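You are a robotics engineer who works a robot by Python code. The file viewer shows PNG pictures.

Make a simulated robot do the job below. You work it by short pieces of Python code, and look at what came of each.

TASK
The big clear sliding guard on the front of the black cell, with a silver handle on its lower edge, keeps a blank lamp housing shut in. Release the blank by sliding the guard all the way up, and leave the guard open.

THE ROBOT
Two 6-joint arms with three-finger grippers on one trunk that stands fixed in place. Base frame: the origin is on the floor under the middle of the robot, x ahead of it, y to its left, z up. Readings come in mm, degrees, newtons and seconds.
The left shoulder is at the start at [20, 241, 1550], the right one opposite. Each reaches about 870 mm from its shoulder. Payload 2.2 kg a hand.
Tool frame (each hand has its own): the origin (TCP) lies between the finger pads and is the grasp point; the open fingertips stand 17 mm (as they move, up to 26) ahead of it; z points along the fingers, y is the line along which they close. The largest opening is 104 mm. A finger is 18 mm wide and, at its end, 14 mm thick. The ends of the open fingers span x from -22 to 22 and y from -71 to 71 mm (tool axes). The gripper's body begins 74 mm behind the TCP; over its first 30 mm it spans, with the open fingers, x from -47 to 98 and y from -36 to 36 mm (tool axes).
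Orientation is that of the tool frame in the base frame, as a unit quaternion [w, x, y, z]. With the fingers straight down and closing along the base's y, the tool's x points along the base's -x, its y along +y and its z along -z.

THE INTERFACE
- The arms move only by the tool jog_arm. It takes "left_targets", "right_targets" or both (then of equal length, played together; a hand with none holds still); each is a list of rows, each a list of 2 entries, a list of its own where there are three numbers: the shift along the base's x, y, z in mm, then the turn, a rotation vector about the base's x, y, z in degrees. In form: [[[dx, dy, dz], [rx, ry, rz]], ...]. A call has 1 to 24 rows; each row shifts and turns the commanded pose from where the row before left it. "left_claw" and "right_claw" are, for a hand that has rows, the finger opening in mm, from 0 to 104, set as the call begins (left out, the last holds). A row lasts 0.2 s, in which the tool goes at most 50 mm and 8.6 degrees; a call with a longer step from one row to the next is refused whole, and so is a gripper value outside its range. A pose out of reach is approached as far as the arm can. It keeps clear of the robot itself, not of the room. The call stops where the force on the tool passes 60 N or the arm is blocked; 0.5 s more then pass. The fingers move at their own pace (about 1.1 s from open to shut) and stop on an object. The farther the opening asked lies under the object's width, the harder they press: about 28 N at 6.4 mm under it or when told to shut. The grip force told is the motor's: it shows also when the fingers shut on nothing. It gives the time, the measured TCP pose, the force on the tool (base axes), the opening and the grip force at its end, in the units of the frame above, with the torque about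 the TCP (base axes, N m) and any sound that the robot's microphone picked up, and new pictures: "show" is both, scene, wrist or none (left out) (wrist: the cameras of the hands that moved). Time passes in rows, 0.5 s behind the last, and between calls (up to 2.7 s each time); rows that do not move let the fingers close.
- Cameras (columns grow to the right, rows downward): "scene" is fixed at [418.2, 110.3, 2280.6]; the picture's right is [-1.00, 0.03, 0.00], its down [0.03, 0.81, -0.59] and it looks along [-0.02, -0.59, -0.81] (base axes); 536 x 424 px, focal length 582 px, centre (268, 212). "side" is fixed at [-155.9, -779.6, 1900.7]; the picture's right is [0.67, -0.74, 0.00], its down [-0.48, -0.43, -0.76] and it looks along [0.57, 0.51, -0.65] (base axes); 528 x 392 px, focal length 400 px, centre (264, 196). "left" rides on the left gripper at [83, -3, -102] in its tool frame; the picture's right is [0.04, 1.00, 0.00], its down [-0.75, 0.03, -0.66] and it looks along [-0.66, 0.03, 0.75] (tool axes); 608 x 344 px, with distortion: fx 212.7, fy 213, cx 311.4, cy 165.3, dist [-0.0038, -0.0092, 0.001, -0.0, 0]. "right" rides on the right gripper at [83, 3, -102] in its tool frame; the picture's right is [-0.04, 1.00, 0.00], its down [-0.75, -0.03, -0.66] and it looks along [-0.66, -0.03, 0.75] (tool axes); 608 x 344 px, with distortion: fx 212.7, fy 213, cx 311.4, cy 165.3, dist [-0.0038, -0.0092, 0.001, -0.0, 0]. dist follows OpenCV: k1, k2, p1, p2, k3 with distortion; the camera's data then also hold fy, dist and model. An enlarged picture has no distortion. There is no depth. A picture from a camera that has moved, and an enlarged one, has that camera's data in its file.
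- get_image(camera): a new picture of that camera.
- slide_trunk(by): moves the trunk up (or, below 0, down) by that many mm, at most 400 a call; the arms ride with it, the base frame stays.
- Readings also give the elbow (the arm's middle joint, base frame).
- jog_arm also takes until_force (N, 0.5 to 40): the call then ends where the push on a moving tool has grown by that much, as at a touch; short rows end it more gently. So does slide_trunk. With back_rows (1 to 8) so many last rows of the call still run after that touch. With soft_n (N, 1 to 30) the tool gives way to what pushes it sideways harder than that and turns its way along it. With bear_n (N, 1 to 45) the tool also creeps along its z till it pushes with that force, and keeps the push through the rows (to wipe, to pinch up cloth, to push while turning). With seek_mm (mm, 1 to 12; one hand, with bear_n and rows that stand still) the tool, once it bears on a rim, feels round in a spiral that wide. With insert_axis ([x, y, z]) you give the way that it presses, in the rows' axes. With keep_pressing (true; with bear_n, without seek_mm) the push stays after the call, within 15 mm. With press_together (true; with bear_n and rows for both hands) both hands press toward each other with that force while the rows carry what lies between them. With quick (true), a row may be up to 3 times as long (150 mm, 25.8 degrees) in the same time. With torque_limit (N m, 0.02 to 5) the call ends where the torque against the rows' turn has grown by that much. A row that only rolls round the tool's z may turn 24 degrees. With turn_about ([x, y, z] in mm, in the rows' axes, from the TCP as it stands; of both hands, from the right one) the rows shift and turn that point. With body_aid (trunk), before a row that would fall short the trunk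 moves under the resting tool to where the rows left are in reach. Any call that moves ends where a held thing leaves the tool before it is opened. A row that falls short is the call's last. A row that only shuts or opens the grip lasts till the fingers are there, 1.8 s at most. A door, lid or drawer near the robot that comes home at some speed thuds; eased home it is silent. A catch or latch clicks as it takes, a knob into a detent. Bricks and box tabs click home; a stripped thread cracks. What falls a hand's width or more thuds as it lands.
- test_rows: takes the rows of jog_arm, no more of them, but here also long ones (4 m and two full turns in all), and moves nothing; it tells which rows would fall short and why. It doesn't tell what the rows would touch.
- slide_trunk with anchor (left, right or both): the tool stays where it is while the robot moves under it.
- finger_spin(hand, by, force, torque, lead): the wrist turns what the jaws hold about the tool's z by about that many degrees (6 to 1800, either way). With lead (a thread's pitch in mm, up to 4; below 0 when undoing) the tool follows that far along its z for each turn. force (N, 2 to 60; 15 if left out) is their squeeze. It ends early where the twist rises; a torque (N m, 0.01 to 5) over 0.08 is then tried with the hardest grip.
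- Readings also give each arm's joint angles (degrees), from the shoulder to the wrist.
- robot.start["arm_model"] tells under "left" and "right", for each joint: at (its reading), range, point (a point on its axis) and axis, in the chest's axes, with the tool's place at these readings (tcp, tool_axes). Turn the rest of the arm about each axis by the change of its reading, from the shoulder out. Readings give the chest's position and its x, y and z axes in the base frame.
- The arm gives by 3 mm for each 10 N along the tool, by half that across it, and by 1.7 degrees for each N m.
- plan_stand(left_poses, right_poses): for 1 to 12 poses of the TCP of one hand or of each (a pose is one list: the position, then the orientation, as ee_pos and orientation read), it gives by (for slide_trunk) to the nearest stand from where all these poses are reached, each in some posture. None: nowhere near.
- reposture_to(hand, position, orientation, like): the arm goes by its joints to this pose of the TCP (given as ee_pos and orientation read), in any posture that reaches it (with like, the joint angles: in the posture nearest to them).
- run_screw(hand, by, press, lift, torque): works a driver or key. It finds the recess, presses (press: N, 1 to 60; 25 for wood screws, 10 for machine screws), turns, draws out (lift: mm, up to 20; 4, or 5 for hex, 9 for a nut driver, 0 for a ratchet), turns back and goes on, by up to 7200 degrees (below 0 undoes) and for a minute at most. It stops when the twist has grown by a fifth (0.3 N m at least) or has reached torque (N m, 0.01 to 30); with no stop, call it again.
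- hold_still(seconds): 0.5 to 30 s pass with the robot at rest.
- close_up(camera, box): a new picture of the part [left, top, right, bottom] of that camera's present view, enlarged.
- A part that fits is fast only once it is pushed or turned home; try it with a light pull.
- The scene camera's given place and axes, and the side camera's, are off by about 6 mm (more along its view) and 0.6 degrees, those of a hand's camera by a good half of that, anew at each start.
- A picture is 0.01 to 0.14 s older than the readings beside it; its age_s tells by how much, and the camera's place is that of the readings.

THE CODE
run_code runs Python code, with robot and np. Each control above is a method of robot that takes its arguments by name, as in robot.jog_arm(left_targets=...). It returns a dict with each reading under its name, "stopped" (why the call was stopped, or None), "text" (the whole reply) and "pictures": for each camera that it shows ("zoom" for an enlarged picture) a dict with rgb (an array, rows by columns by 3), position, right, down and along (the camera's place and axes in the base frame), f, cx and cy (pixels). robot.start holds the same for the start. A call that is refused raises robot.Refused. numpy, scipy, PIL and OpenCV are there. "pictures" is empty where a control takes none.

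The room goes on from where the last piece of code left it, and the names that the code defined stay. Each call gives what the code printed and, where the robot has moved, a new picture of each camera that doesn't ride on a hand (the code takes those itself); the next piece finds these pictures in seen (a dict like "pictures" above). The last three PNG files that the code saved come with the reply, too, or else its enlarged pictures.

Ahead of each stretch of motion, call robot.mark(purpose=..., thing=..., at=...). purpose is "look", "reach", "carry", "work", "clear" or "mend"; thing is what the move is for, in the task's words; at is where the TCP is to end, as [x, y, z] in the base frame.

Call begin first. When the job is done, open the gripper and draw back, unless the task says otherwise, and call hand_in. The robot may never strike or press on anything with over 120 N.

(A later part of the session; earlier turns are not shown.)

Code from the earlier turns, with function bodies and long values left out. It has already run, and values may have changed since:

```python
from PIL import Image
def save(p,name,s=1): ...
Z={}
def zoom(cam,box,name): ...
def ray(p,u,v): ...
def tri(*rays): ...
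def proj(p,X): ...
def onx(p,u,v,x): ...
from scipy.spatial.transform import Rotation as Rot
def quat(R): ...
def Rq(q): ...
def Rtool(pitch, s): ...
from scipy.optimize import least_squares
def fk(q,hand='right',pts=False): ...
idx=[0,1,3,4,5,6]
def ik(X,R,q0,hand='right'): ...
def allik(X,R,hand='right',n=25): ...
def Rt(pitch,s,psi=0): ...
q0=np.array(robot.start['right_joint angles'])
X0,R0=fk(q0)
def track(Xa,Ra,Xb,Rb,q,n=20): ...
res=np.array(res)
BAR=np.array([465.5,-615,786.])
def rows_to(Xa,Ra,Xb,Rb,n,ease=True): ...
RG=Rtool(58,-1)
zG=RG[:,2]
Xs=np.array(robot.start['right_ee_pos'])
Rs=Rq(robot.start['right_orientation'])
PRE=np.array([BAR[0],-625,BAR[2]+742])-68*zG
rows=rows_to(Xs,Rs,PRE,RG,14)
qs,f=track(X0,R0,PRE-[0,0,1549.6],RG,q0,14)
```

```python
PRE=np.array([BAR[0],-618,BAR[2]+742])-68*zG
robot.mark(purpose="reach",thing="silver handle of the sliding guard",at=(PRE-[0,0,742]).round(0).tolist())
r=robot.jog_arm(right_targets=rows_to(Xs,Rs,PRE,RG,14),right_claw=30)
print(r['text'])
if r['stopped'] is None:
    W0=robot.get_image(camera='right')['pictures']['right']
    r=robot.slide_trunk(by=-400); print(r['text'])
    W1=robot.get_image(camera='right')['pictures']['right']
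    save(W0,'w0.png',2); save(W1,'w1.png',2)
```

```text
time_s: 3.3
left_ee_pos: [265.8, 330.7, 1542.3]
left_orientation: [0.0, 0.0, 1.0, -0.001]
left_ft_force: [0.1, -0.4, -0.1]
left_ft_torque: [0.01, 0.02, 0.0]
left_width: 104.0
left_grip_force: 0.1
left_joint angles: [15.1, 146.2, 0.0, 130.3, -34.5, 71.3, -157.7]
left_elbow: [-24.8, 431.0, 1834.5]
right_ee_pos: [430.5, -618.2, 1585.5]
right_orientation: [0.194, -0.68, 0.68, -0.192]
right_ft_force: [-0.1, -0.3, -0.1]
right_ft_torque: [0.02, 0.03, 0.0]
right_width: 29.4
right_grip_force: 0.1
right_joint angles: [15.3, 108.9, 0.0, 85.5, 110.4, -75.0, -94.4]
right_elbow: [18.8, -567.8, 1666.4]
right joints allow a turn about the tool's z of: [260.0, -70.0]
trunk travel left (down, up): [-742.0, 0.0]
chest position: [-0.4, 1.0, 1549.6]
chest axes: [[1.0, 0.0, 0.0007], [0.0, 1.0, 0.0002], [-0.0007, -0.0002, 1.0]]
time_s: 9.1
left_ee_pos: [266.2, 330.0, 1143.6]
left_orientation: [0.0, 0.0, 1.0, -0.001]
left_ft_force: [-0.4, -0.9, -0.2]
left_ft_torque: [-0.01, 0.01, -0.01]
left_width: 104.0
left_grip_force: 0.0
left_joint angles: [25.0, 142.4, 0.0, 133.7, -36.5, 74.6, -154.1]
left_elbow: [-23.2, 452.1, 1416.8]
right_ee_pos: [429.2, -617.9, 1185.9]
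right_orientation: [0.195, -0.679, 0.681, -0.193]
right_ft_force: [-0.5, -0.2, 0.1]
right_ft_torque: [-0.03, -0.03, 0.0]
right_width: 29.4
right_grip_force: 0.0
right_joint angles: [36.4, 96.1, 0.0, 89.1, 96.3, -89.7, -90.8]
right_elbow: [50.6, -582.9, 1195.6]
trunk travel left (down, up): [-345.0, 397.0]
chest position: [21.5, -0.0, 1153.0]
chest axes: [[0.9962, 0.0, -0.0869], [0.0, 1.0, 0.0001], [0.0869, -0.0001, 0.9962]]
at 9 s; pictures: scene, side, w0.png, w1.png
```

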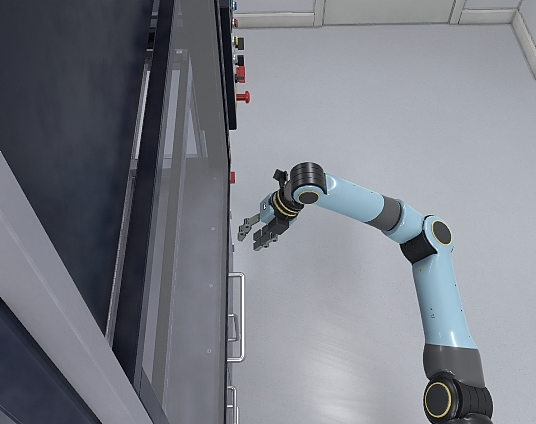

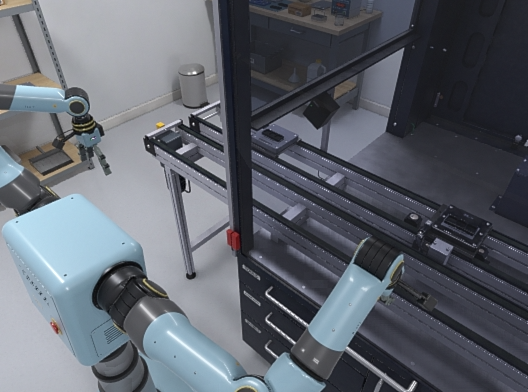

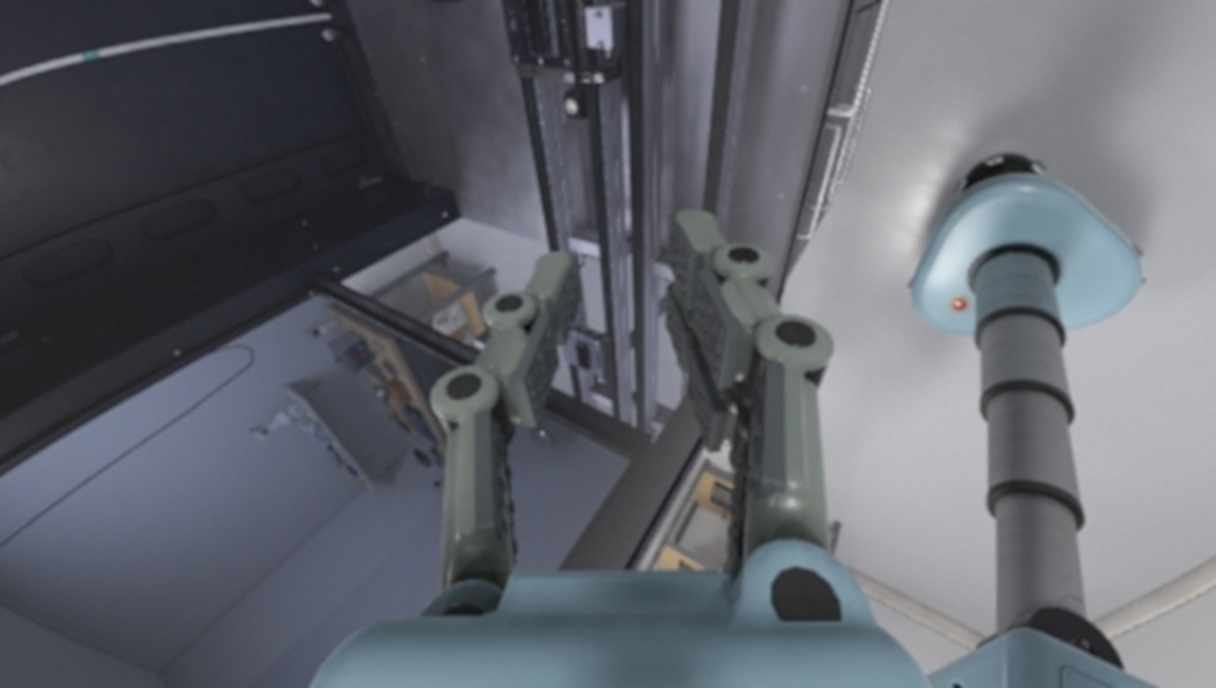

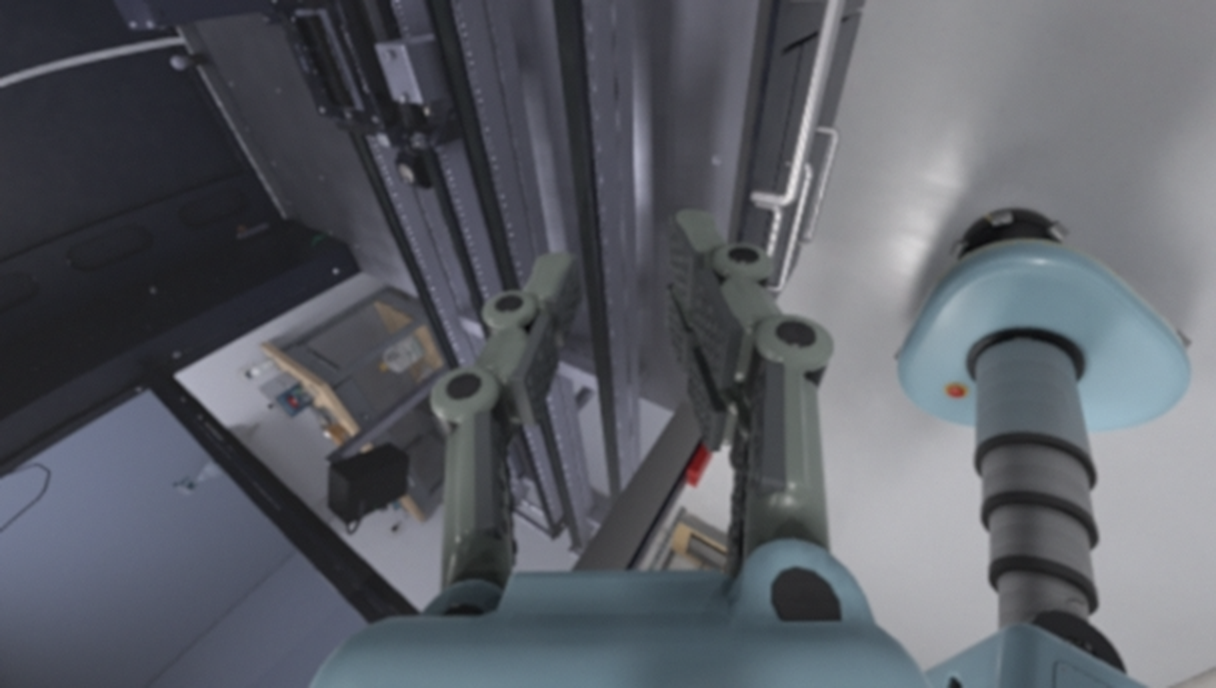

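```python
import time
t=time.time()
qd=[0,0,1,0]
for z in range(500,-60,-40):
    r_=robot.plan_stand(left_poses=[[300,400,z]+qd])
    print(z,r_['by'],round(time.time()-t,1))
```

```text
500 0.0 0.1
460 -100.0 0.3
420 -100.0 0.4
380 -200.0 0.5
340 -200.0 0.7
300 -200.0 0.8
260 -300.0 0.9
220 -300.0 1.0
180 -300.0 1.1
140 -300.0 1.3
100 -300.0 1.4
60 -300.0 1.5
20 None 1.7
-20 None 1.8
at 9 s; pictures: scene, side
```

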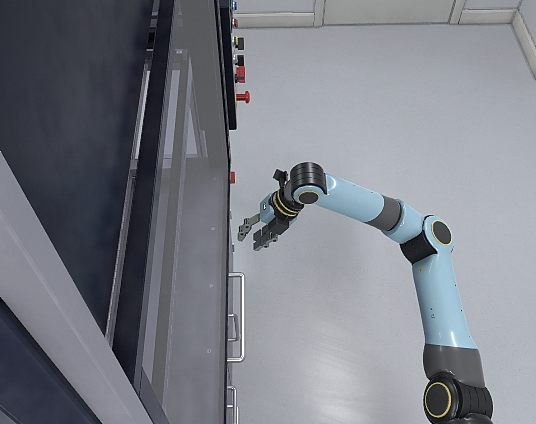

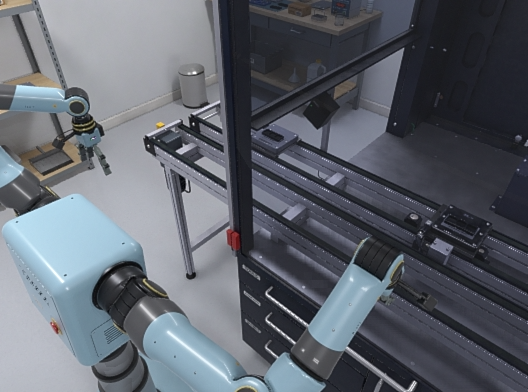

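```python
def by_of(x,z,y=400):
    b=robot.plan_stand(left_poses=[[x,y,z]+qd])['by']
    return -999 if b is None else b
def zmin(x,level,lo=-200,hi=620):
    while hi-lo>2:
        m=(lo+hi)/2
        if by_of(x,m)>=level-1: hi=m
        else: lo=m
    return hi
D={}
for level in (0,-100,-200,-300):
    pts=np.array([(x,zmin(x,level,-200,700+level*0.6)) for x in (150,250,350,450,520)])
    D[level]=pts
    f=lambda p:np.hypot(pts[:,0]-p[0],pts[:,1]+213-p[1])-p[2]
    s=least_squares(f,[40,1153+level,640])
    print(level,pts[:,1].round(0),s.x,s.fun)
```

```text
0 [440. 471. 531. 630. 700.] [ -41.  1302.1  679.2] [-2.4  3.6  2.1 -6.8  3.6]
-100 [333. 361. 415. 504. 596.] [  42.4 1086.9  552. ] [-0.7  1.2  0.3 -1.5  0.7]
-200 [228. 249. 295. 371. 458.] [ 92.9 945.5 507.7] [-0.1  0.3 -0.4  0.2 -0.1]
-300 [ 25.  36.  67. 118. 170.] [129.1 835.4 598. ] [-0.2  0.5 -0.4  0.   0.1]
at 9 s; pictures: scene, side
```

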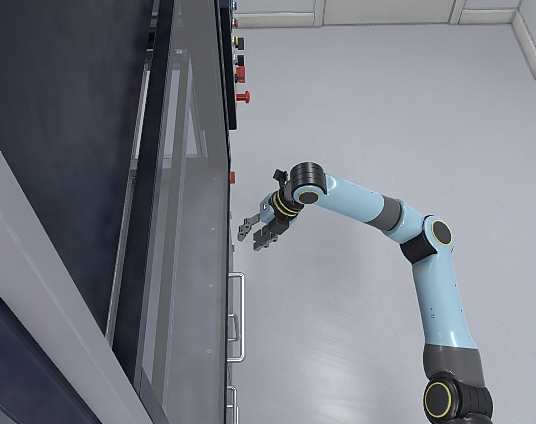

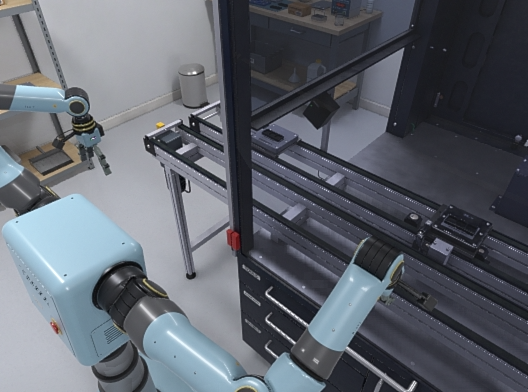

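```python
cam_t=dict(position=np.array([83,3,-102.]),right=np.array([-0.042,0.999,0.0]),down=np.array([-0.754,-0.032,-0.656]),along=np.array([-0.656,-0.027,0.754]),f=212.7,fy=213,cx=311.4,cy=165.3,dist=W1['dist'])
def on_tx(u,v,x):
    o,d=ray(cam_t,u/2,v/2); return (o+d*(x-o[0])/d[0]).round(1)
for n,(u,v),x in [('tip in',(570,254),9),('tip out',(538,257),9),('distal',(509,303),10),('distal out',(482,308),10),('mid',(463,386),10),('mid out',(431,397),10),('pad base',(520,420),9),
   ('2 tip in',(675,213),22),('2 tip out',(710,213),22),('2 mid',(794,333),23),('2 mid out',(832,343),23)]:
    print(n,on_tx(u,v,x))
zw=zoom('right',[330,0,470,150],'zw1')
C1=np.array(r['chest position']); A1=np.array(r['chest axes']).T
C0=np.array([-0.4,1.0,1549.6]); A0=np.eye(3)
qn=np.array(r['right_joint angles'])
x_,R_=fk(qn); print(C1+A1@x_, r['right_ee_pos'])
for y,pitch,psi in [(-618,68,0),(-618,72,0),(-650,66,0),(-650,70,0),(-680,62,0),(-680,66,0),(-640,66,12),(-660,62,12),(-680,58,15),(-540,60,-25),(-530,50,-35)]:
    R=Rt(pitch,-1,psi); G=np.array([465,y,788.])
    q,e=ik(A1.T@(G-C1),A1.T@R,[-35,110,0,85,110,-40,-90])
    qp,ep=ik(A1.T@(G-45*R[:,2]-C1),A1.T@R,q)
    q2,e2=ik(G+[0,0,397]-C0,R,q)
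    qs,f=track(G+[0,0,397]-C0,R,G+[0,0,1197]-C0,R,q2,80); qs=np.array(qs)
    print(y,pitch,psi,'grasp',q[idx].round(0),round(e),'pre',qp[1].round(0),round(ep),'min q2',qs[:,1].min().round(0),'travel',397+10*len(qs),qs[-1][idx].round(0))
```

```text
tip in [  9.  -17.9  23.3]
tip out [  9.  -28.6  22.1]
distal [ 10.  -32.8  -4.4]
distal out [ 10.  -40.2  -6.3]
mid [ 10.  -37.2 -35.9]
mid out [ 10.  -43.7 -38.9]
pad base [  9.  -22.3 -45.3]
2 tip in [22.  17.1 24. ]
2 tip out [22.  28.  23.1]
2 mid [ 23.   36.3 -35.5]
2 mid out [ 23.   42.9 -38.9]
zw1 (346, 608, 3) {'position': array([ 373. , -700.6, 1270.3]), 'right': array([-0.8,  0. , -0.5]), 'down': array([-0.3,  0.8,  0.6]), 'along': array([ 0.4,  0.7, -0.6]), 'f': 479.4, 'cx': 100.6, 'cy': 379.9, 'age_s': 0.032}
[ 427.9 -616.8 1186.3] [429.2, -617.9, 1185.9]
-618 68 0 grasp [ -48.  115.   82.  135.  -19. -111.] 0 pre 98.0 0 min q2 108.0 travel 967 [ -33.  145.   15.  160. -103. -125.]
-618 72 0 grasp [ -50.  118.   80.  140.  -23. -113.] 0 pre 108.0 0 min q2 114.0 travel 947 [ -34.  145.   19.  158. -103. -124.]
-650 66 0 grasp [ -51.  114.   76.  151.  -20. -129.] 0 pre 96.0 0 min q2 107.0 travel 947 [ -37.  142.   11.  162. -102. -129.]
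-650 70 0 grasp [ -53.  117.   74.  152.  -24. -127.] 0 pre 106.0 0 min q2 112.0 travel 927 [ -39.  142.   11.  161. -104. -129.]
Traceback (most recent call last):
  File "code14", line 19, in <module>
    print(y,pitch,psi,'grasp',q[idx].round(0),round(e),'pre',qp[1].round(0),round(ep),'min q2',qs[:,1].min().round(0),'travel',397+10*len(qs),qs[-1][idx].round(0))
                                                                                               ~~^^^^^
IndexError: too many indices for array: array is 1-dimensional, but 2 were indexed
at 9 s; pictures: zw1.png
```

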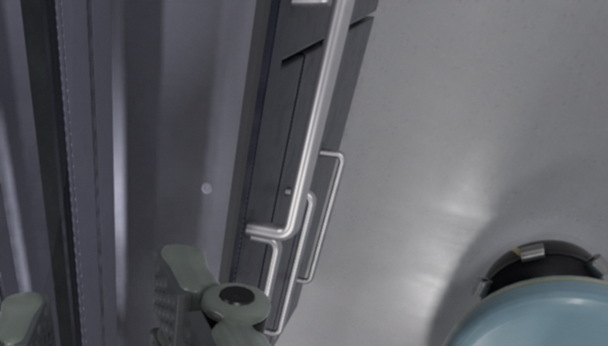

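```python
print('y+ corner',tri(ray(Z['zs'],288,267),ray(Z['zd'],103,195),ray(Z['zr'],326,153),ray(Z['zl'],455,184),ray(zw,289,235)))
print('y+ base',tri(ray(Z['zs'],249,268),ray(Z['zd'],128,160),ray(Z['zr'],325,201),ray(Z['zl'],488,236),ray(zw,247,229)))
def onz(p,u,v,z):
    o,d=ray(p,u,v); return (o+d*(z-o[2])/d[2]).round(1)
print(onz(zw,289,235,786),onz(zw,247,229,786),onz(zw,345,3,786),onz(zw,318,110,786))
from scipy.interpolate import PchipInterpolator
Xc=np.array(r['right_ee_pos']); Rc=Rq(r['right_orientation'])
RG=Rtool(71,-1); zG=RG[:,2]
PRE=np.array([465,-618,786.])-52*zG
zk=np.array([Xc[2],1100,1030,945,880,PRE[2]])[::-1]
fx=PchipInterpolator(zk,np.array([Xc[0],440,444,446,447,PRE[0]])[::-1])
fp=PchipInterpolator(zk,np.array([58,70,76,78,76,71])[::-1])
v=np.array([1,2,3,3.5,3.5,3.5,3.5,3.5,3.5,3.5,3.5,3,2.3,1.5,.8]); zz=Xc[2]+(PRE[2]-Xc[2])*np.cumsum(v)/v.sum()
def rows_from(poses,X,R):
    out=[]
    for Xn,Rn in poses:
        out.append([(Xn-X).tolist(),np.degrees(Rot.from_matrix(Rn@R.T).as_rotvec()).tolist()]); X,R=Xn,Rn
    return out
poses=[(np.array([float(fx(z)),-618,z]),Rtool(float(fp(z)),-1)) for z in zz]
rows=rows_from(poses,Xc,Rc)
q=qn
for (X,R),row in zip(poses,rows):
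    q,e=ik(A1.T@(X-C1),A1.T@R,q); print(X.round(0),np.round(row[1],1),q[idx].round(0),round(e,1))
print(robot.test_rows(right_targets=rows+[[(52*zG).tolist(),[0,0,0]],[[0,0,25],[0,0,0]]])['text'])
```

```text
y+ corner (array([ 465.1, -485.1,  785.7]), [0.9, 3.5, 4.1, 0.3, 2.5])
y+ base (array([ 507.9, -484.4,  786.5]), [1.4, 1.4, 3.8, 1.4, 2.9])
[ 462.5 -485.2  786. ] [ 505.3 -483.1  786. ] [ 460.2 -668.8  786. ] [ 462.  -597.1  786. ]
[ 431. -618. 1177.] [-0.2  1.3  0.1] [ 33.  98.  89.  98. -88. -91.] 0.0
[ 433. -618. 1161.] [0.  2.7 0. ] [ 28. 100.  88. 100. -85. -92.] 0.0
[ 436. -618. 1135.] [0.  3.7 0. ] [ 21. 102.  88. 103. -83. -92.] 0.0
[ 440. -618. 1106.] [0.  3.6 0. ] [ 15. 104.  87. 104. -80. -93.] 0.0
[ 442. -618. 1076.] [0.  3.1 0. ] [  9. 105.  87. 106. -77. -93.] 0.0
[ 443. -618. 1047.] [0.  2.6 0. ] [  3. 106.  87. 107. -75. -93.] 0.0
[ 444. -618. 1017.] [0.  1.4 0. ] [ -1. 106.  87. 107. -72. -93.] 0.0
[ 445. -618.  988.] [0.  0.9 0. ] [ -5. 105.  87. 107. -68. -93.] 0.0
[ 446. -618.  958.] [0.  0.5 0. ] [-10. 106.  87. 107. -64. -93.] 0.0
[ 446. -618.  929.] [ 0.  -0.1  0. ] [-14. 106.  87. 108. -59. -94.] 0.0
[ 447. -618.  899.] [ 0.  -0.9  0. ] [-19. 105.  87. 108. -54. -94.] 0.0
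[ 447. -618.  874.] [ 0.  -1.3  0. ] [-23. 106.  87. 108. -48. -94.] 0.0
[ 448. -618.  855.] [ 0. -2.  0.] [-26. 105.  87. 108. -43. -94.] 0.0
[ 448. -618.  842.] [ 0.  -1.7  0. ] [-28. 104.  87. 107. -40. -94.] 0.0
[ 448. -618.  835.] [ 0. -1.  0.] [-29. 103.  87. 107. -38. -94.] 0.0
every row is in reach
at 9 s; pictures: scene, side
```

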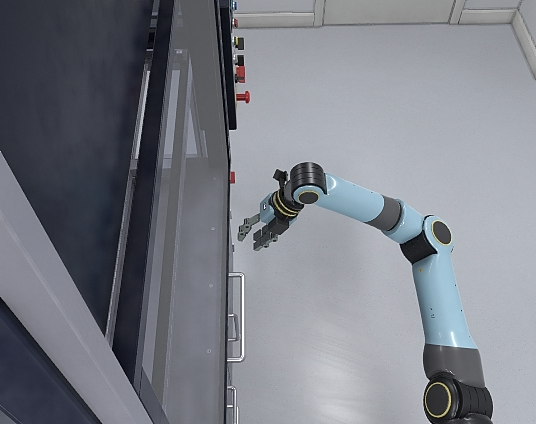

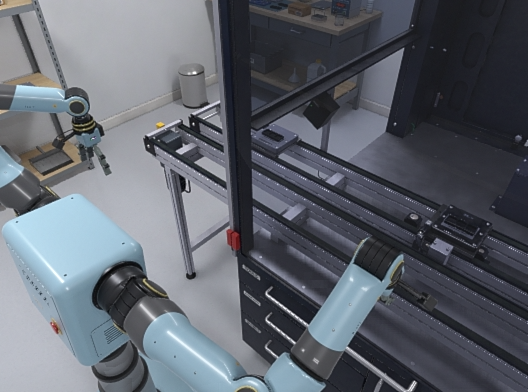

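```python
robot.mark(purpose="reach",thing="silver handle of the sliding guard",at=[465,-618,786])
r=robot.jog_arm(right_targets=rows,show='wrist')
print(r['text'])
W2=r['pictures']['right']; save(W2,'w2.png',2)
zw2=zoom('right',[230,0,420,200],'zw2')
```

```text
time_s: 12.6
left_ee_pos: [266.3, 330.0, 1143.5]
left_orientation: [0.0, 0.0, 1.0, -0.001]
left_ft_force: [-0.4, -0.4, -0.1]
left_ft_torque: [0.01, 0.01, 0.01]
left_width: 104.0
left_grip_force: 0.1
left_joint angles: [25.0, 142.4, 0.0, 133.7, -36.5, 74.6, -154.1]
left_elbow: [-23.2, 452.1, 1416.8]
right_ee_pos: [448.0, -618.5, 834.7]
right_orientation: [-0.117, 0.698, -0.696, 0.118]
right_ft_force: [0.8, 0.3, 0.0]
right_ft_torque: [0.0, -0.04, -0.02]
right_width: 29.4
right_grip_force: 0.1
right_joint angles: [-27.5, 102.6, 0.0, 87.9, 105.0, -38.9, -93.4]
right_elbow: [110.0, -574.7, 1196.3]
right joints allow a turn about the tool's z of: [260.0, -80.0]
trunk travel left (down, up): [-345.0, 397.0]
chest position: [21.5, -0.1, 1152.8]
chest axes: [[0.9962, 0.0, -0.087], [0.0, 1.0, 0.0002], [0.087, -0.0001, 0.9962]]
zw2 (346, 608, 3) {'position': array([ 412.7, -700.4,  930.4]), 'right': array([-0.9,  0. , -0.3]), 'down': array([-0.2,  0.8,  0.6]), 'along': array([ 0.3,  0.7, -0.7]), 'f': 364.2, 'cx': 280.2, 'cy': 286.3, 'age_s': 0.046}
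at 13 s; pictures: scene, side, w2.png, zw2.png
```

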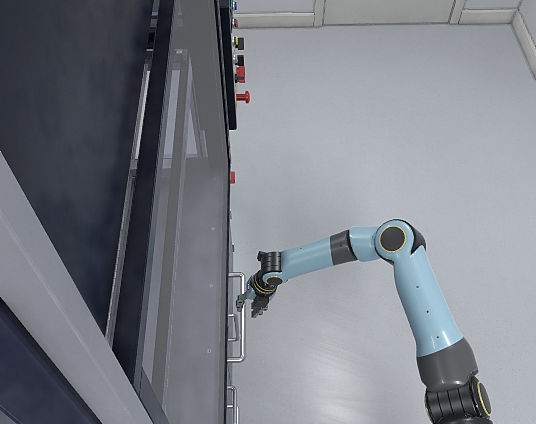

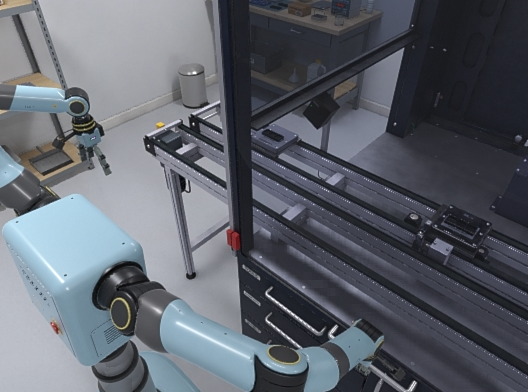

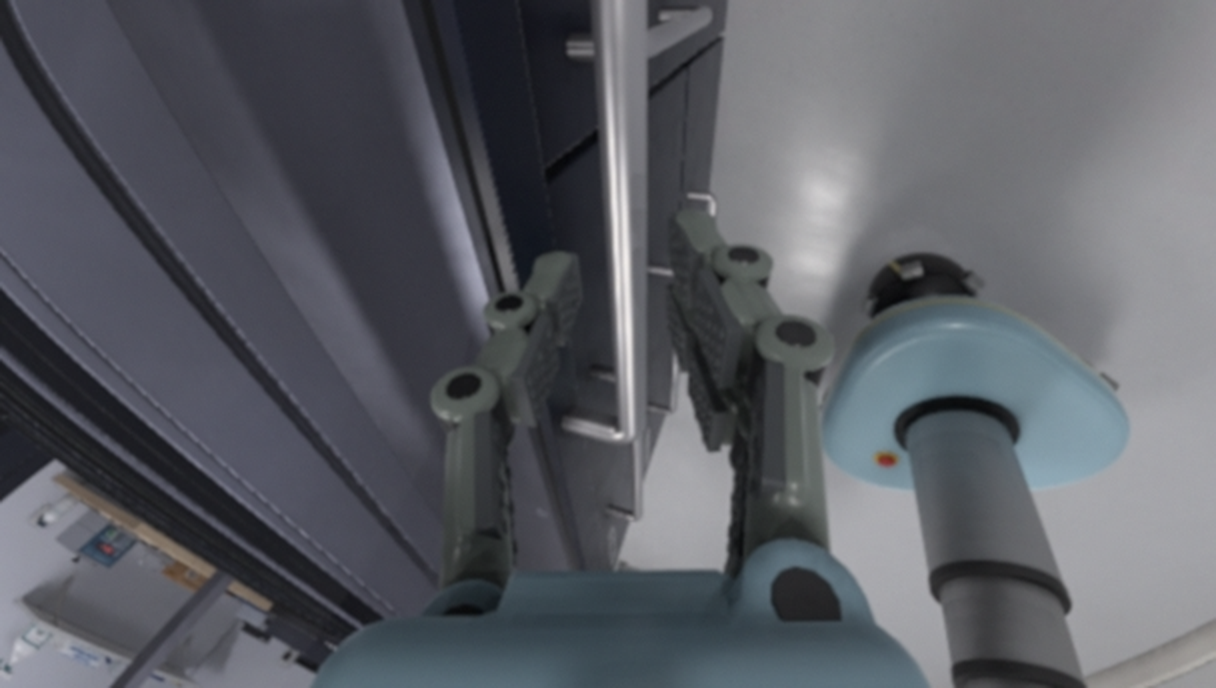

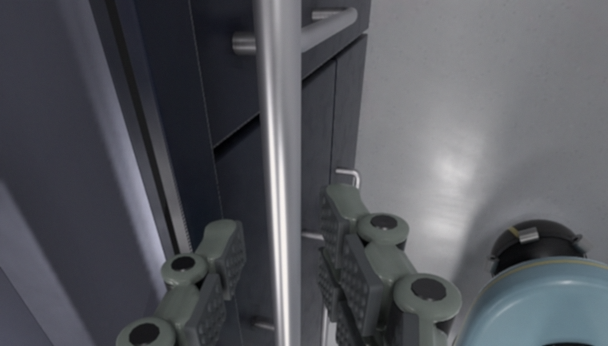

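```python
Xc=np.array(r['right_ee_pos']); Rc=Rq(r['right_orientation'])
c=tri(ray(W2,628/2,437/2),ray(zw,289,235),ray(Z['zl'],455,184),ray(Z['zd'],103,195)); print(c)
b=tri(ray(W2,565/2,425/2),ray(zw,247,229),ray(Z['zl'],488,236),ray(Z['zd'],128,160)); print(b)
for (u1,u2,v) in [(254,301,10),(263,301,150),(272,302,250),(277,302,335)]:
    a_,b_=onz(zw2,u1,v,786),onz(zw2,u2,v,786); m=(a_+b_)/2
    print(m,'tool',Rc.T@(m-Xc),'dia',(b_-a_)@Rc[:,1])
```

```text
(array([ 464.9, -486.2,  787.5]), [3.0, 2.7, 1.9, 2.7])
(array([ 506.6, -483.8,  788.8]), [3.1, 2.0, 2.3, 2.5])
[ 464.2 -690.5  786. ] tool [71.9  0.8 51.4] dia 15.776060138125985
[ 464.4 -643.4  786. ] tool [24.8  0.5 51.4] dia 16.06492429693575
[ 463.5 -592.2  786. ] tool [-26.4   1.2  51.1] dia 15.408757316862042
[ 463.8 -527.   786. ] tool [-91.6   0.8  51.1] dia 15.793606996566409
at 13 s; pictures: none, as the robot has not moved
```

```python
d=Rc@np.array([0,0.9,53.5])
robot.mark(purpose="reach",thing="silver handle of the sliding guard",at=(Xc+d).round(0).tolist())
r=robot.jog_arm(right_targets=[[(d*f).tolist(),[0,0,0]] for f in (.2,.3,.27,.16,.07)])
print(r['stopped'],r['right_ee_pos'],r['right_ft_force'])
if r['stopped'] is None and np.linalg.norm(r['right_ft_force'])<5:
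    r=robot.jog_arm(right_targets=[[[0,0,0],[0,0,0]]],right_claw=0,show='wrist')
    print(r['text']); save(r['pictures']['right'],'w3.png',2)
```

```text
None [465.7, -617.7, 784.0] [-0.8, -0.3, -0.5]
time_s: 15.1
left_ee_pos: [267.1, 329.6, 1142.8]
left_orientation: [-0.001, 0.0, 1.0, -0.001]
left_ft_force: [-0.4, 0.4, -0.1]
left_mean force: [0.0, 0.0, -0.06]
left_ft_torque: [-0.03, 0.02, 0.01]
left_width: 104.0
left_grip_force: 0.0
left_joint angles: [25.0, 142.4, 0.0, 133.7, -36.5, 74.6, -154.1]
left_elbow: [-23.2, 452.1, 1416.8]
right_ee_pos: [467.2, -617.0, 781.6]
right_orientation: [-0.115, 0.698, -0.697, 0.117]
right_ft_force: [5.8, -1.5, -0.5]
right_mean force: [1.95, -0.14, -0.09]
right_ft_torque: [-0.1, 0.05, -0.03]
right_width: 9.8
right_grip_force: 25.0
right_joint angles: [-50.7, 117.8, 0.0, 80.7, 139.6, -21.1, -113.1]
right_elbow: [192.3, -546.5, 1219.2]
right joints allow a turn about the tool's z of: [280.0, -60.0]
trunk travel left (down, up): [-345.0, 397.0]
chest position: [24.3, -1.4, 1152.5]
chest axes: [[0.9961, 0.0004, -0.088], [-0.0004, 1.0, 0.0007], [0.088, -0.0007, 0.9961]]
at 15 s; pictures: scene, side, w3.png
```

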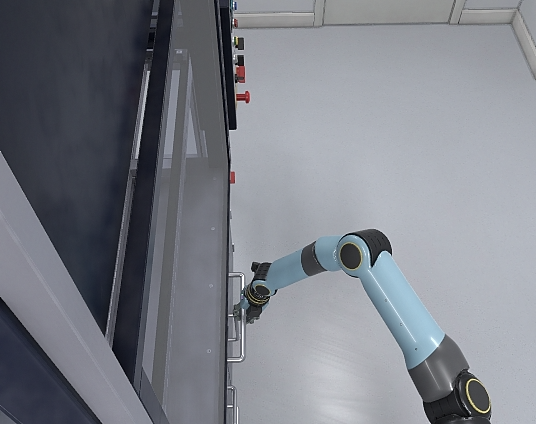

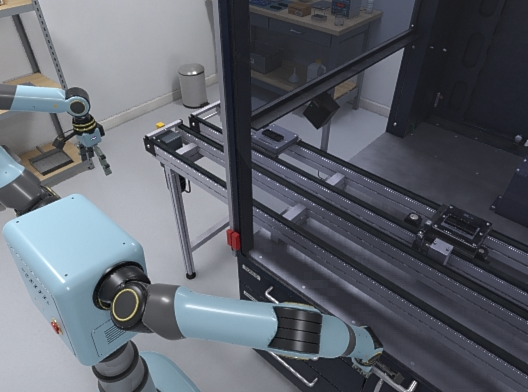

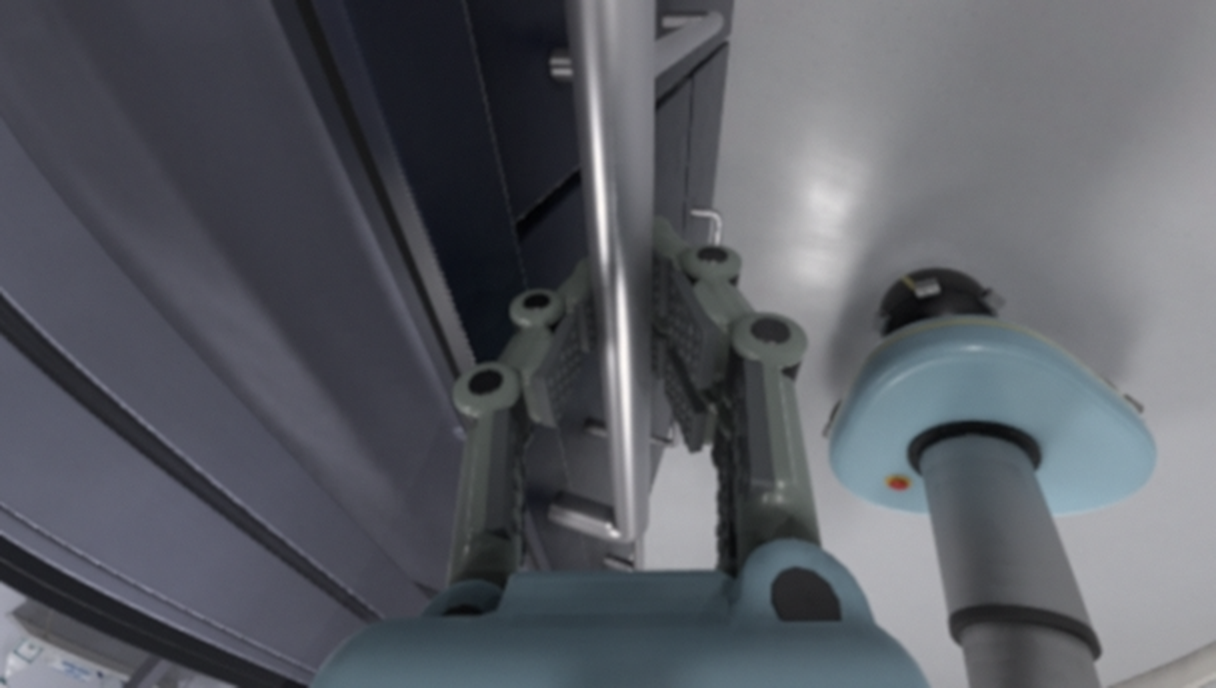

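```python
def brief(r):
    print({k:r.get(k) for k in ['stopped','time_s','right_ee_pos','right_orientation','right_ft_force','right_ft_torque','right_width','right_grip_force','right_joint angles','chest position','trunk travel left (down, up)']})
    for l in r['text'].split('\n'):
        if not l.startswith(('left_','right_','chest','trunk','time_s','right joints')): print('>>',l)
robot.mark(purpose="work",thing="sliding guard, up by its silver handle",at=[466,-617,1210])
r=robot.jog_arm(right_targets=[[[0,0,5],[0,0,0]]]*6,until_force=35,show='wrist')
brief(r); save(r['pictures']['right'],'w4.png',2)
```

```text
{'stopped': None, 'time_s': 16.8, 'right_ee_pos': [465.1, -617.8, 808.6], 'right_orientation': [-0.116, 0.698, -0.697, 0.116], 'right_ft_force': [5.2, 1.2, -11.7], 'right_ft_torque': [-0.3, 0.03, -0.24], 'right_width': 7.2, 'right_grip_force': 28.1, 'right_joint angles': [-42.7, 114.0, 0.0, 83.3, 125.9, -26.7, -103.3], 'chest position': [24.4, -1.6, 1152.6], 'trunk travel left (down, up)': [-345.0, 397.0]}
at 17 s; pictures: scene, side, w4.png
```

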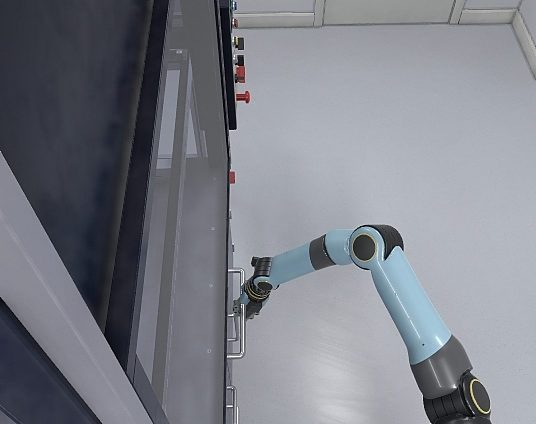

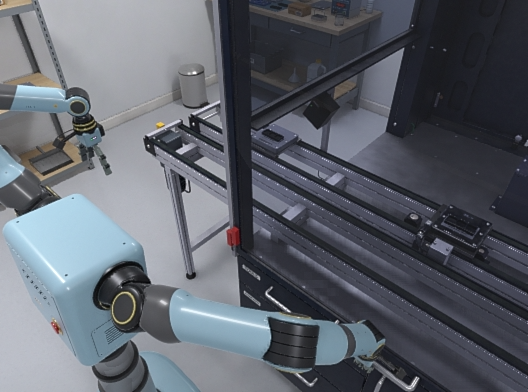

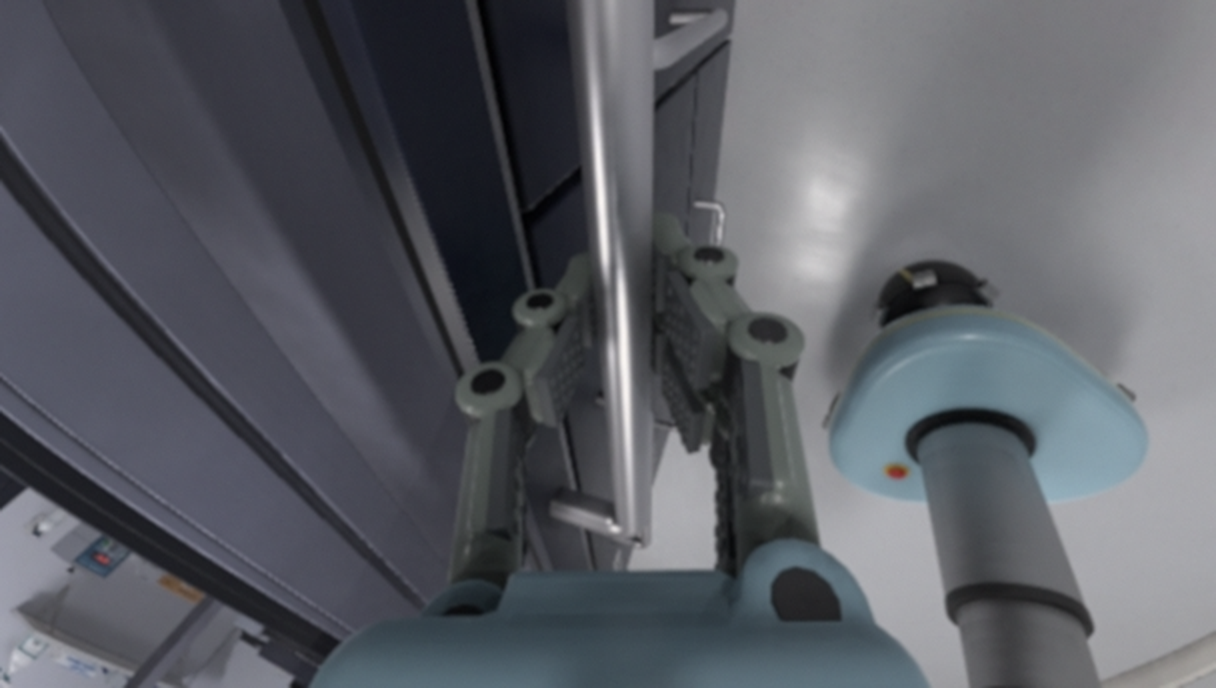

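```python
r=robot.slide_trunk(by=397,until_force=20)
brief(r)
W5=robot.get_image(camera='right')['pictures']['right']; save(W5,'w5.png',2)
```

```text
{'stopped': None, 'time_s': 42.0, 'right_ee_pos': [467.3, -617.7, 1206.6], 'right_orientation': [0.116, -0.697, 0.698, -0.117], 'right_ft_force': [3.2, 3.6, -13.6], 'right_ft_torque': [0.14, 0.02, 0.02], 'right_width': 8.7, 'right_grip_force': 26.0, 'right_joint angles': [-53.6, 120.3, 0.0, 78.8, 142.1, -24.9, -113.3], 'chest position': [2.0, -1.0, 1547.7], 'trunk travel left (down, up)': [-742.0, 0.0]}
at 42 s; pictures: scene, side, w5.png
```

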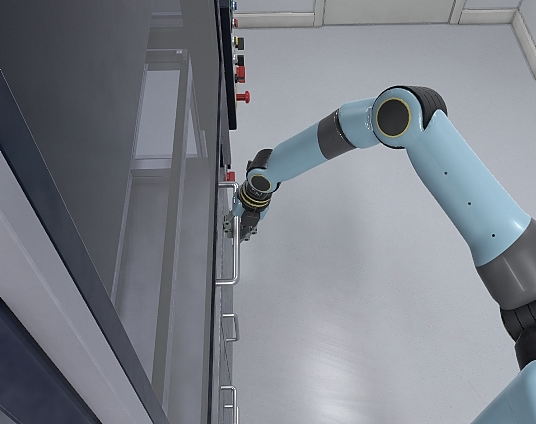

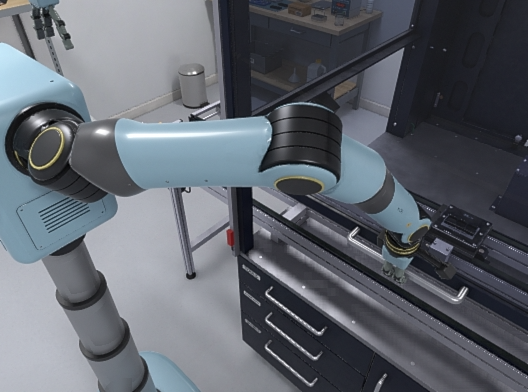

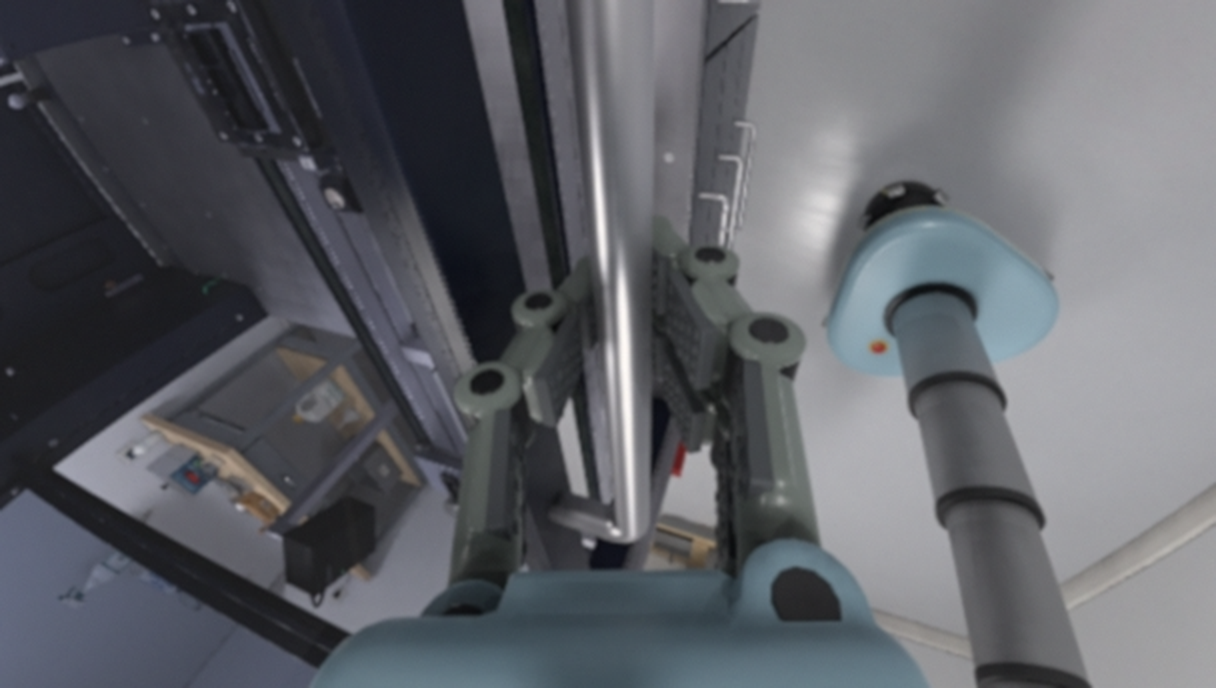

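```python
rows=[[[0,0,19],[0,0,0]]]*24
t_=robot.test_rows(right_targets=rows)['text']; print(t_)
if t_.startswith('every row'):
    robot.mark(purpose="work",thing="sliding guard, up to its top stop",at=[467,-618,1660])
    r=robot.jog_arm(right_targets=rows,until_force=14,show='wrist')
    brief(r); W6=r['pictures']['right']; save(W6,'w6.png',2)
```

```text
every row is in reach
{'stopped': "stopped in row 24 (right hand): the force on the tool changed by as much as was asked; the commanded pose now lies on the row's line, as far along as the tool got", 'time_s': 60.6, 'right_ee_pos': [466.2, -616.9, 1651.2], 'right_orientation': [-0.117, 0.699, -0.696, 0.115], 'right_ft_force': [1.3, 0.6, -12.9], 'right_ft_torque': [0.16, 0.01, 0.0], 'right_width': 8.7, 'right_grip_force': 24.8, 'right_joint angles': [-16.4, 136.7, 0.0, 55.6, 145.7, -81.9, -113.2], 'chest position': [1.9, -1.2, 1547.8], 'trunk travel left (down, up)': [-740.0, 2.0]}
>> stopped in row 24 (right hand): the force on the tool changed by as much as was asked; the commanded pose now lies on the row's line, as far along as the tool got
at 61 s; pictures: scene, side, w6.png
```

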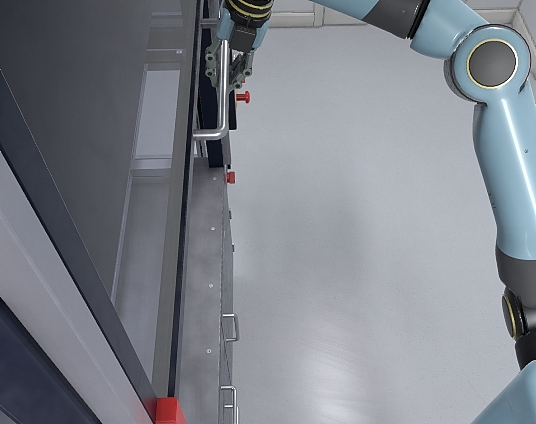

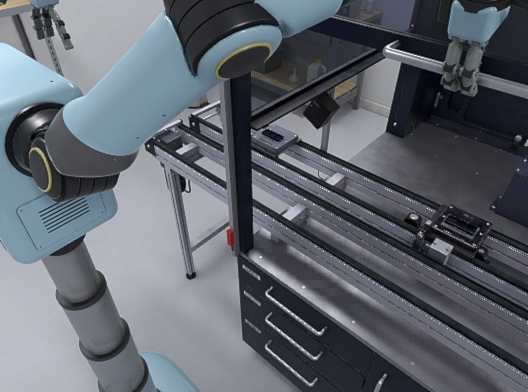

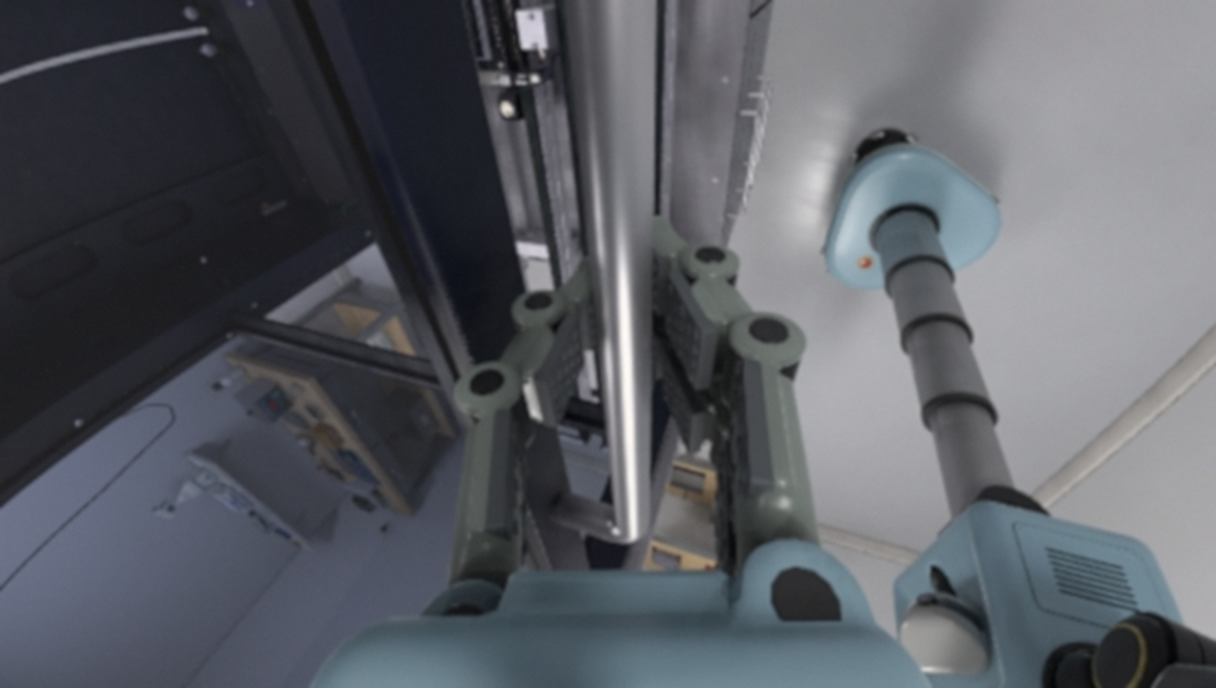

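```python
za=zoom('scene',[130,350,230,424],'t0'); zb=zoom('side',[370,20,470,95],'t0s')
r=robot.jog_arm(right_targets=[[[0,0,2.5],[0,0,0]]]*6,until_force=20)
brief(r)
za2=zoom('scene',[130,350,230,424],'t1'); zb2=zoom('side',[370,20,470,95],'t1s')
Image.fromarray(np.vstack([np.hstack([za['rgb'][:392,:528],za2['rgb'][:392,:528]]),np.hstack([zb['rgb'],zb2['rgb']])])).save('cmp.png')
```

```text
t0 (424, 536, 3) {'position': array([ 418.2,  110.3, 2280.6]), 'right': array([-1.,  0.,  0.]), 'down': array([ 0. ,  0.8, -0.6]), 'along': array([-0. , -0.6, -0.8]), 'f': 3122.0, 'cx': 739.7, 'cy': -712.3, 'age_s': 0.044}
t0s (392, 528, 3) {'position': array([-155.9, -779.6, 1900.7]), 'right': array([ 0.7, -0.7,  0. ]), 'down': array([-0.5, -0.4, -0.8]), 'along': array([ 0.6,  0.5, -0.6]), 'f': 2091.1, 'cx': -551.4, 'cy': 919.9, 'age_s': 0.046}
{'stopped': "stopped in row 6 (right hand): the force on the tool changed by as much as was asked; the commanded pose now lies on the row's line, as far along as the tool got", 'time_s': 62.4, 'right_ee_pos': [465.7, -617.0, 1652.2], 'right_orientation': [-0.116, 0.699, -0.697, 0.115], 'right_ft_force': [-1.1, 2.9, -17.3], 'right_ft_torque': [-0.05, 0.0, -0.04], 'right_width': 7.6, 'right_grip_force': 26.6, 'right_joint angles': [-16.7, 136.9, 0.0, 55.1, 146.0, -82.2, -113.4], 'chest position': [1.9, -2.5, 1547.6], 'trunk travel left (down, up)': [-740.0, 2.0]}
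>> stopped in row 6 (right hand): the force on the tool changed by as much as was asked; the commanded pose now lies on the row's line, as far along as the tool got
t1 (424, 536, 3) {'position': array([ 418.2,  110.3, 2280.6]), 'right': array([-1.,  0.,  0.]), 'down': array([ 0. ,  0.8, -0.6]), 'along': array([-0. , -0.6, -0.8]), 'f': 3122.0, 'cx': 739.7, 'cy': -712.3, 'age_s': 0.048}
t1s (392, 528, 3) {'position': array([-155.9, -779.6, 1900.7]), 'right': array([ 0.7, -0.7,  0. ]), 'down': array([-0.5, -0.4, -0.8]), 'along': array([ 0.6,  0.5, -0.6]), 'f': 2091.1, 'cx': -551.4, 'cy': 919.9, 'age_s': 0.05}
at 62 s; pictures: scene, side, t1.png, t1s.png, cmp.png
```

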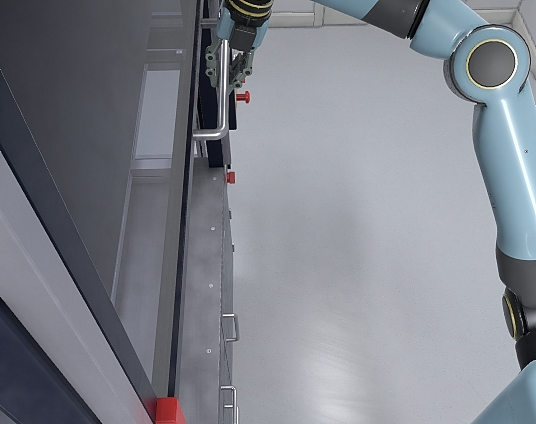

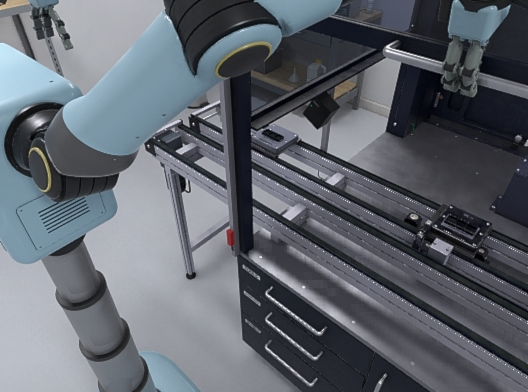

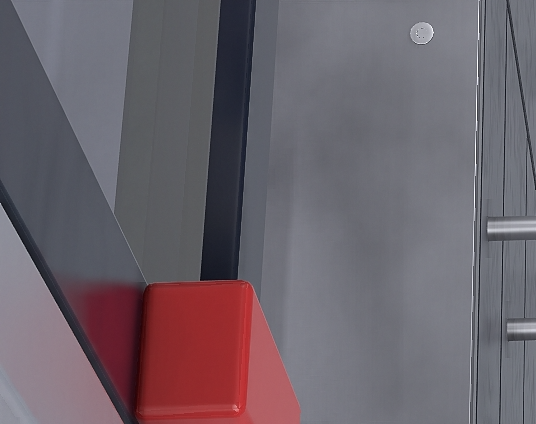

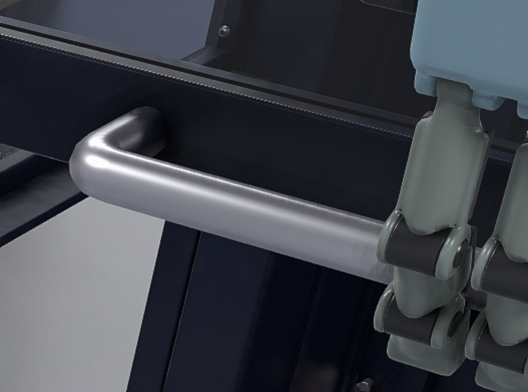

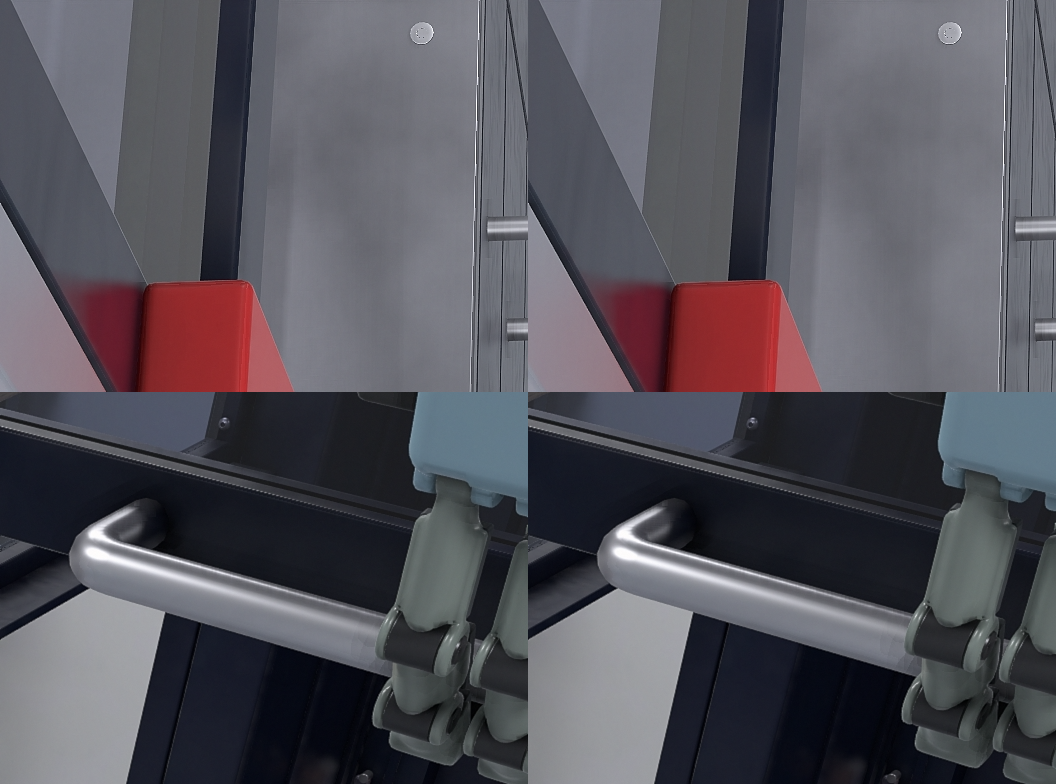

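```python
robot.mark(purpose="clear",thing="silver handle of the sliding guard",at=[350,-617,1700])
r=robot.jog_arm(right_targets=[[[0,0,-2.3],[0,0,0]]]*2)
brief(r)
if r['right_ft_force'][2]>-7:
    r=robot.jog_arm(right_targets=[[[0,0,0],[0,0,0]]],right_claw=28,show='wrist')
    brief(r); save(r['pictures']['right'],'w7.png',2)
za3=zoom('scene',[130,350,230,424],'t2'); zb3=zoom('side',[370,20,470,95],'t2s')
Image.fromarray(np.vstack([np.hstack([za2['rgb'][:392,:528],za3['rgb'][:392,:528]]),np.hstack([zb2['rgb'],zb3['rgb']])])).save('cmp.png')
```

```text
{'stopped': None, 'time_s': 63.2, 'right_ee_pos': [466.5, -617.6, 1649.7], 'right_orientation': [-0.118, 0.698, -0.697, 0.116], 'right_ft_force': [1.7, 3.2, -11.9], 'right_ft_torque': [0.19, 0.0, -0.03], 'right_width': 8.9, 'right_grip_force': 23.3, 'right_joint angles': [-16.3, 136.4, 0.0, 56.0, 145.5, -81.4, -113.1], 'chest position': [1.0, -1.1, 1547.9], 'trunk travel left (down, up)': [-740.0, 2.0]}
t2 (424, 536, 3) {'position': array([ 418.2,  110.3, 2280.6]), 'right': array([-1.,  0.,  0.]), 'down': array([ 0. ,  0.8, -0.6]), 'along': array([-0. , -0.6, -0.8]), 'f': 3122.0, 'cx': 739.7, 'cy': -712.3, 'age_s': 0.031}
t2s (392, 528, 3) {'position': array([-155.9, -779.6, 1900.7]), 'right': array([ 0.7, -0.7,  0. ]), 'down': array([-0.5, -0.4, -0.8]), 'along': array([ 0.6,  0.5, -0.6]), 'f': 2091.1, 'cx': -551.4, 'cy': 919.9, 'age_s': 0.033}
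at 63 s; pictures: scene, side, t2.png, t2s.png, cmp.png
```

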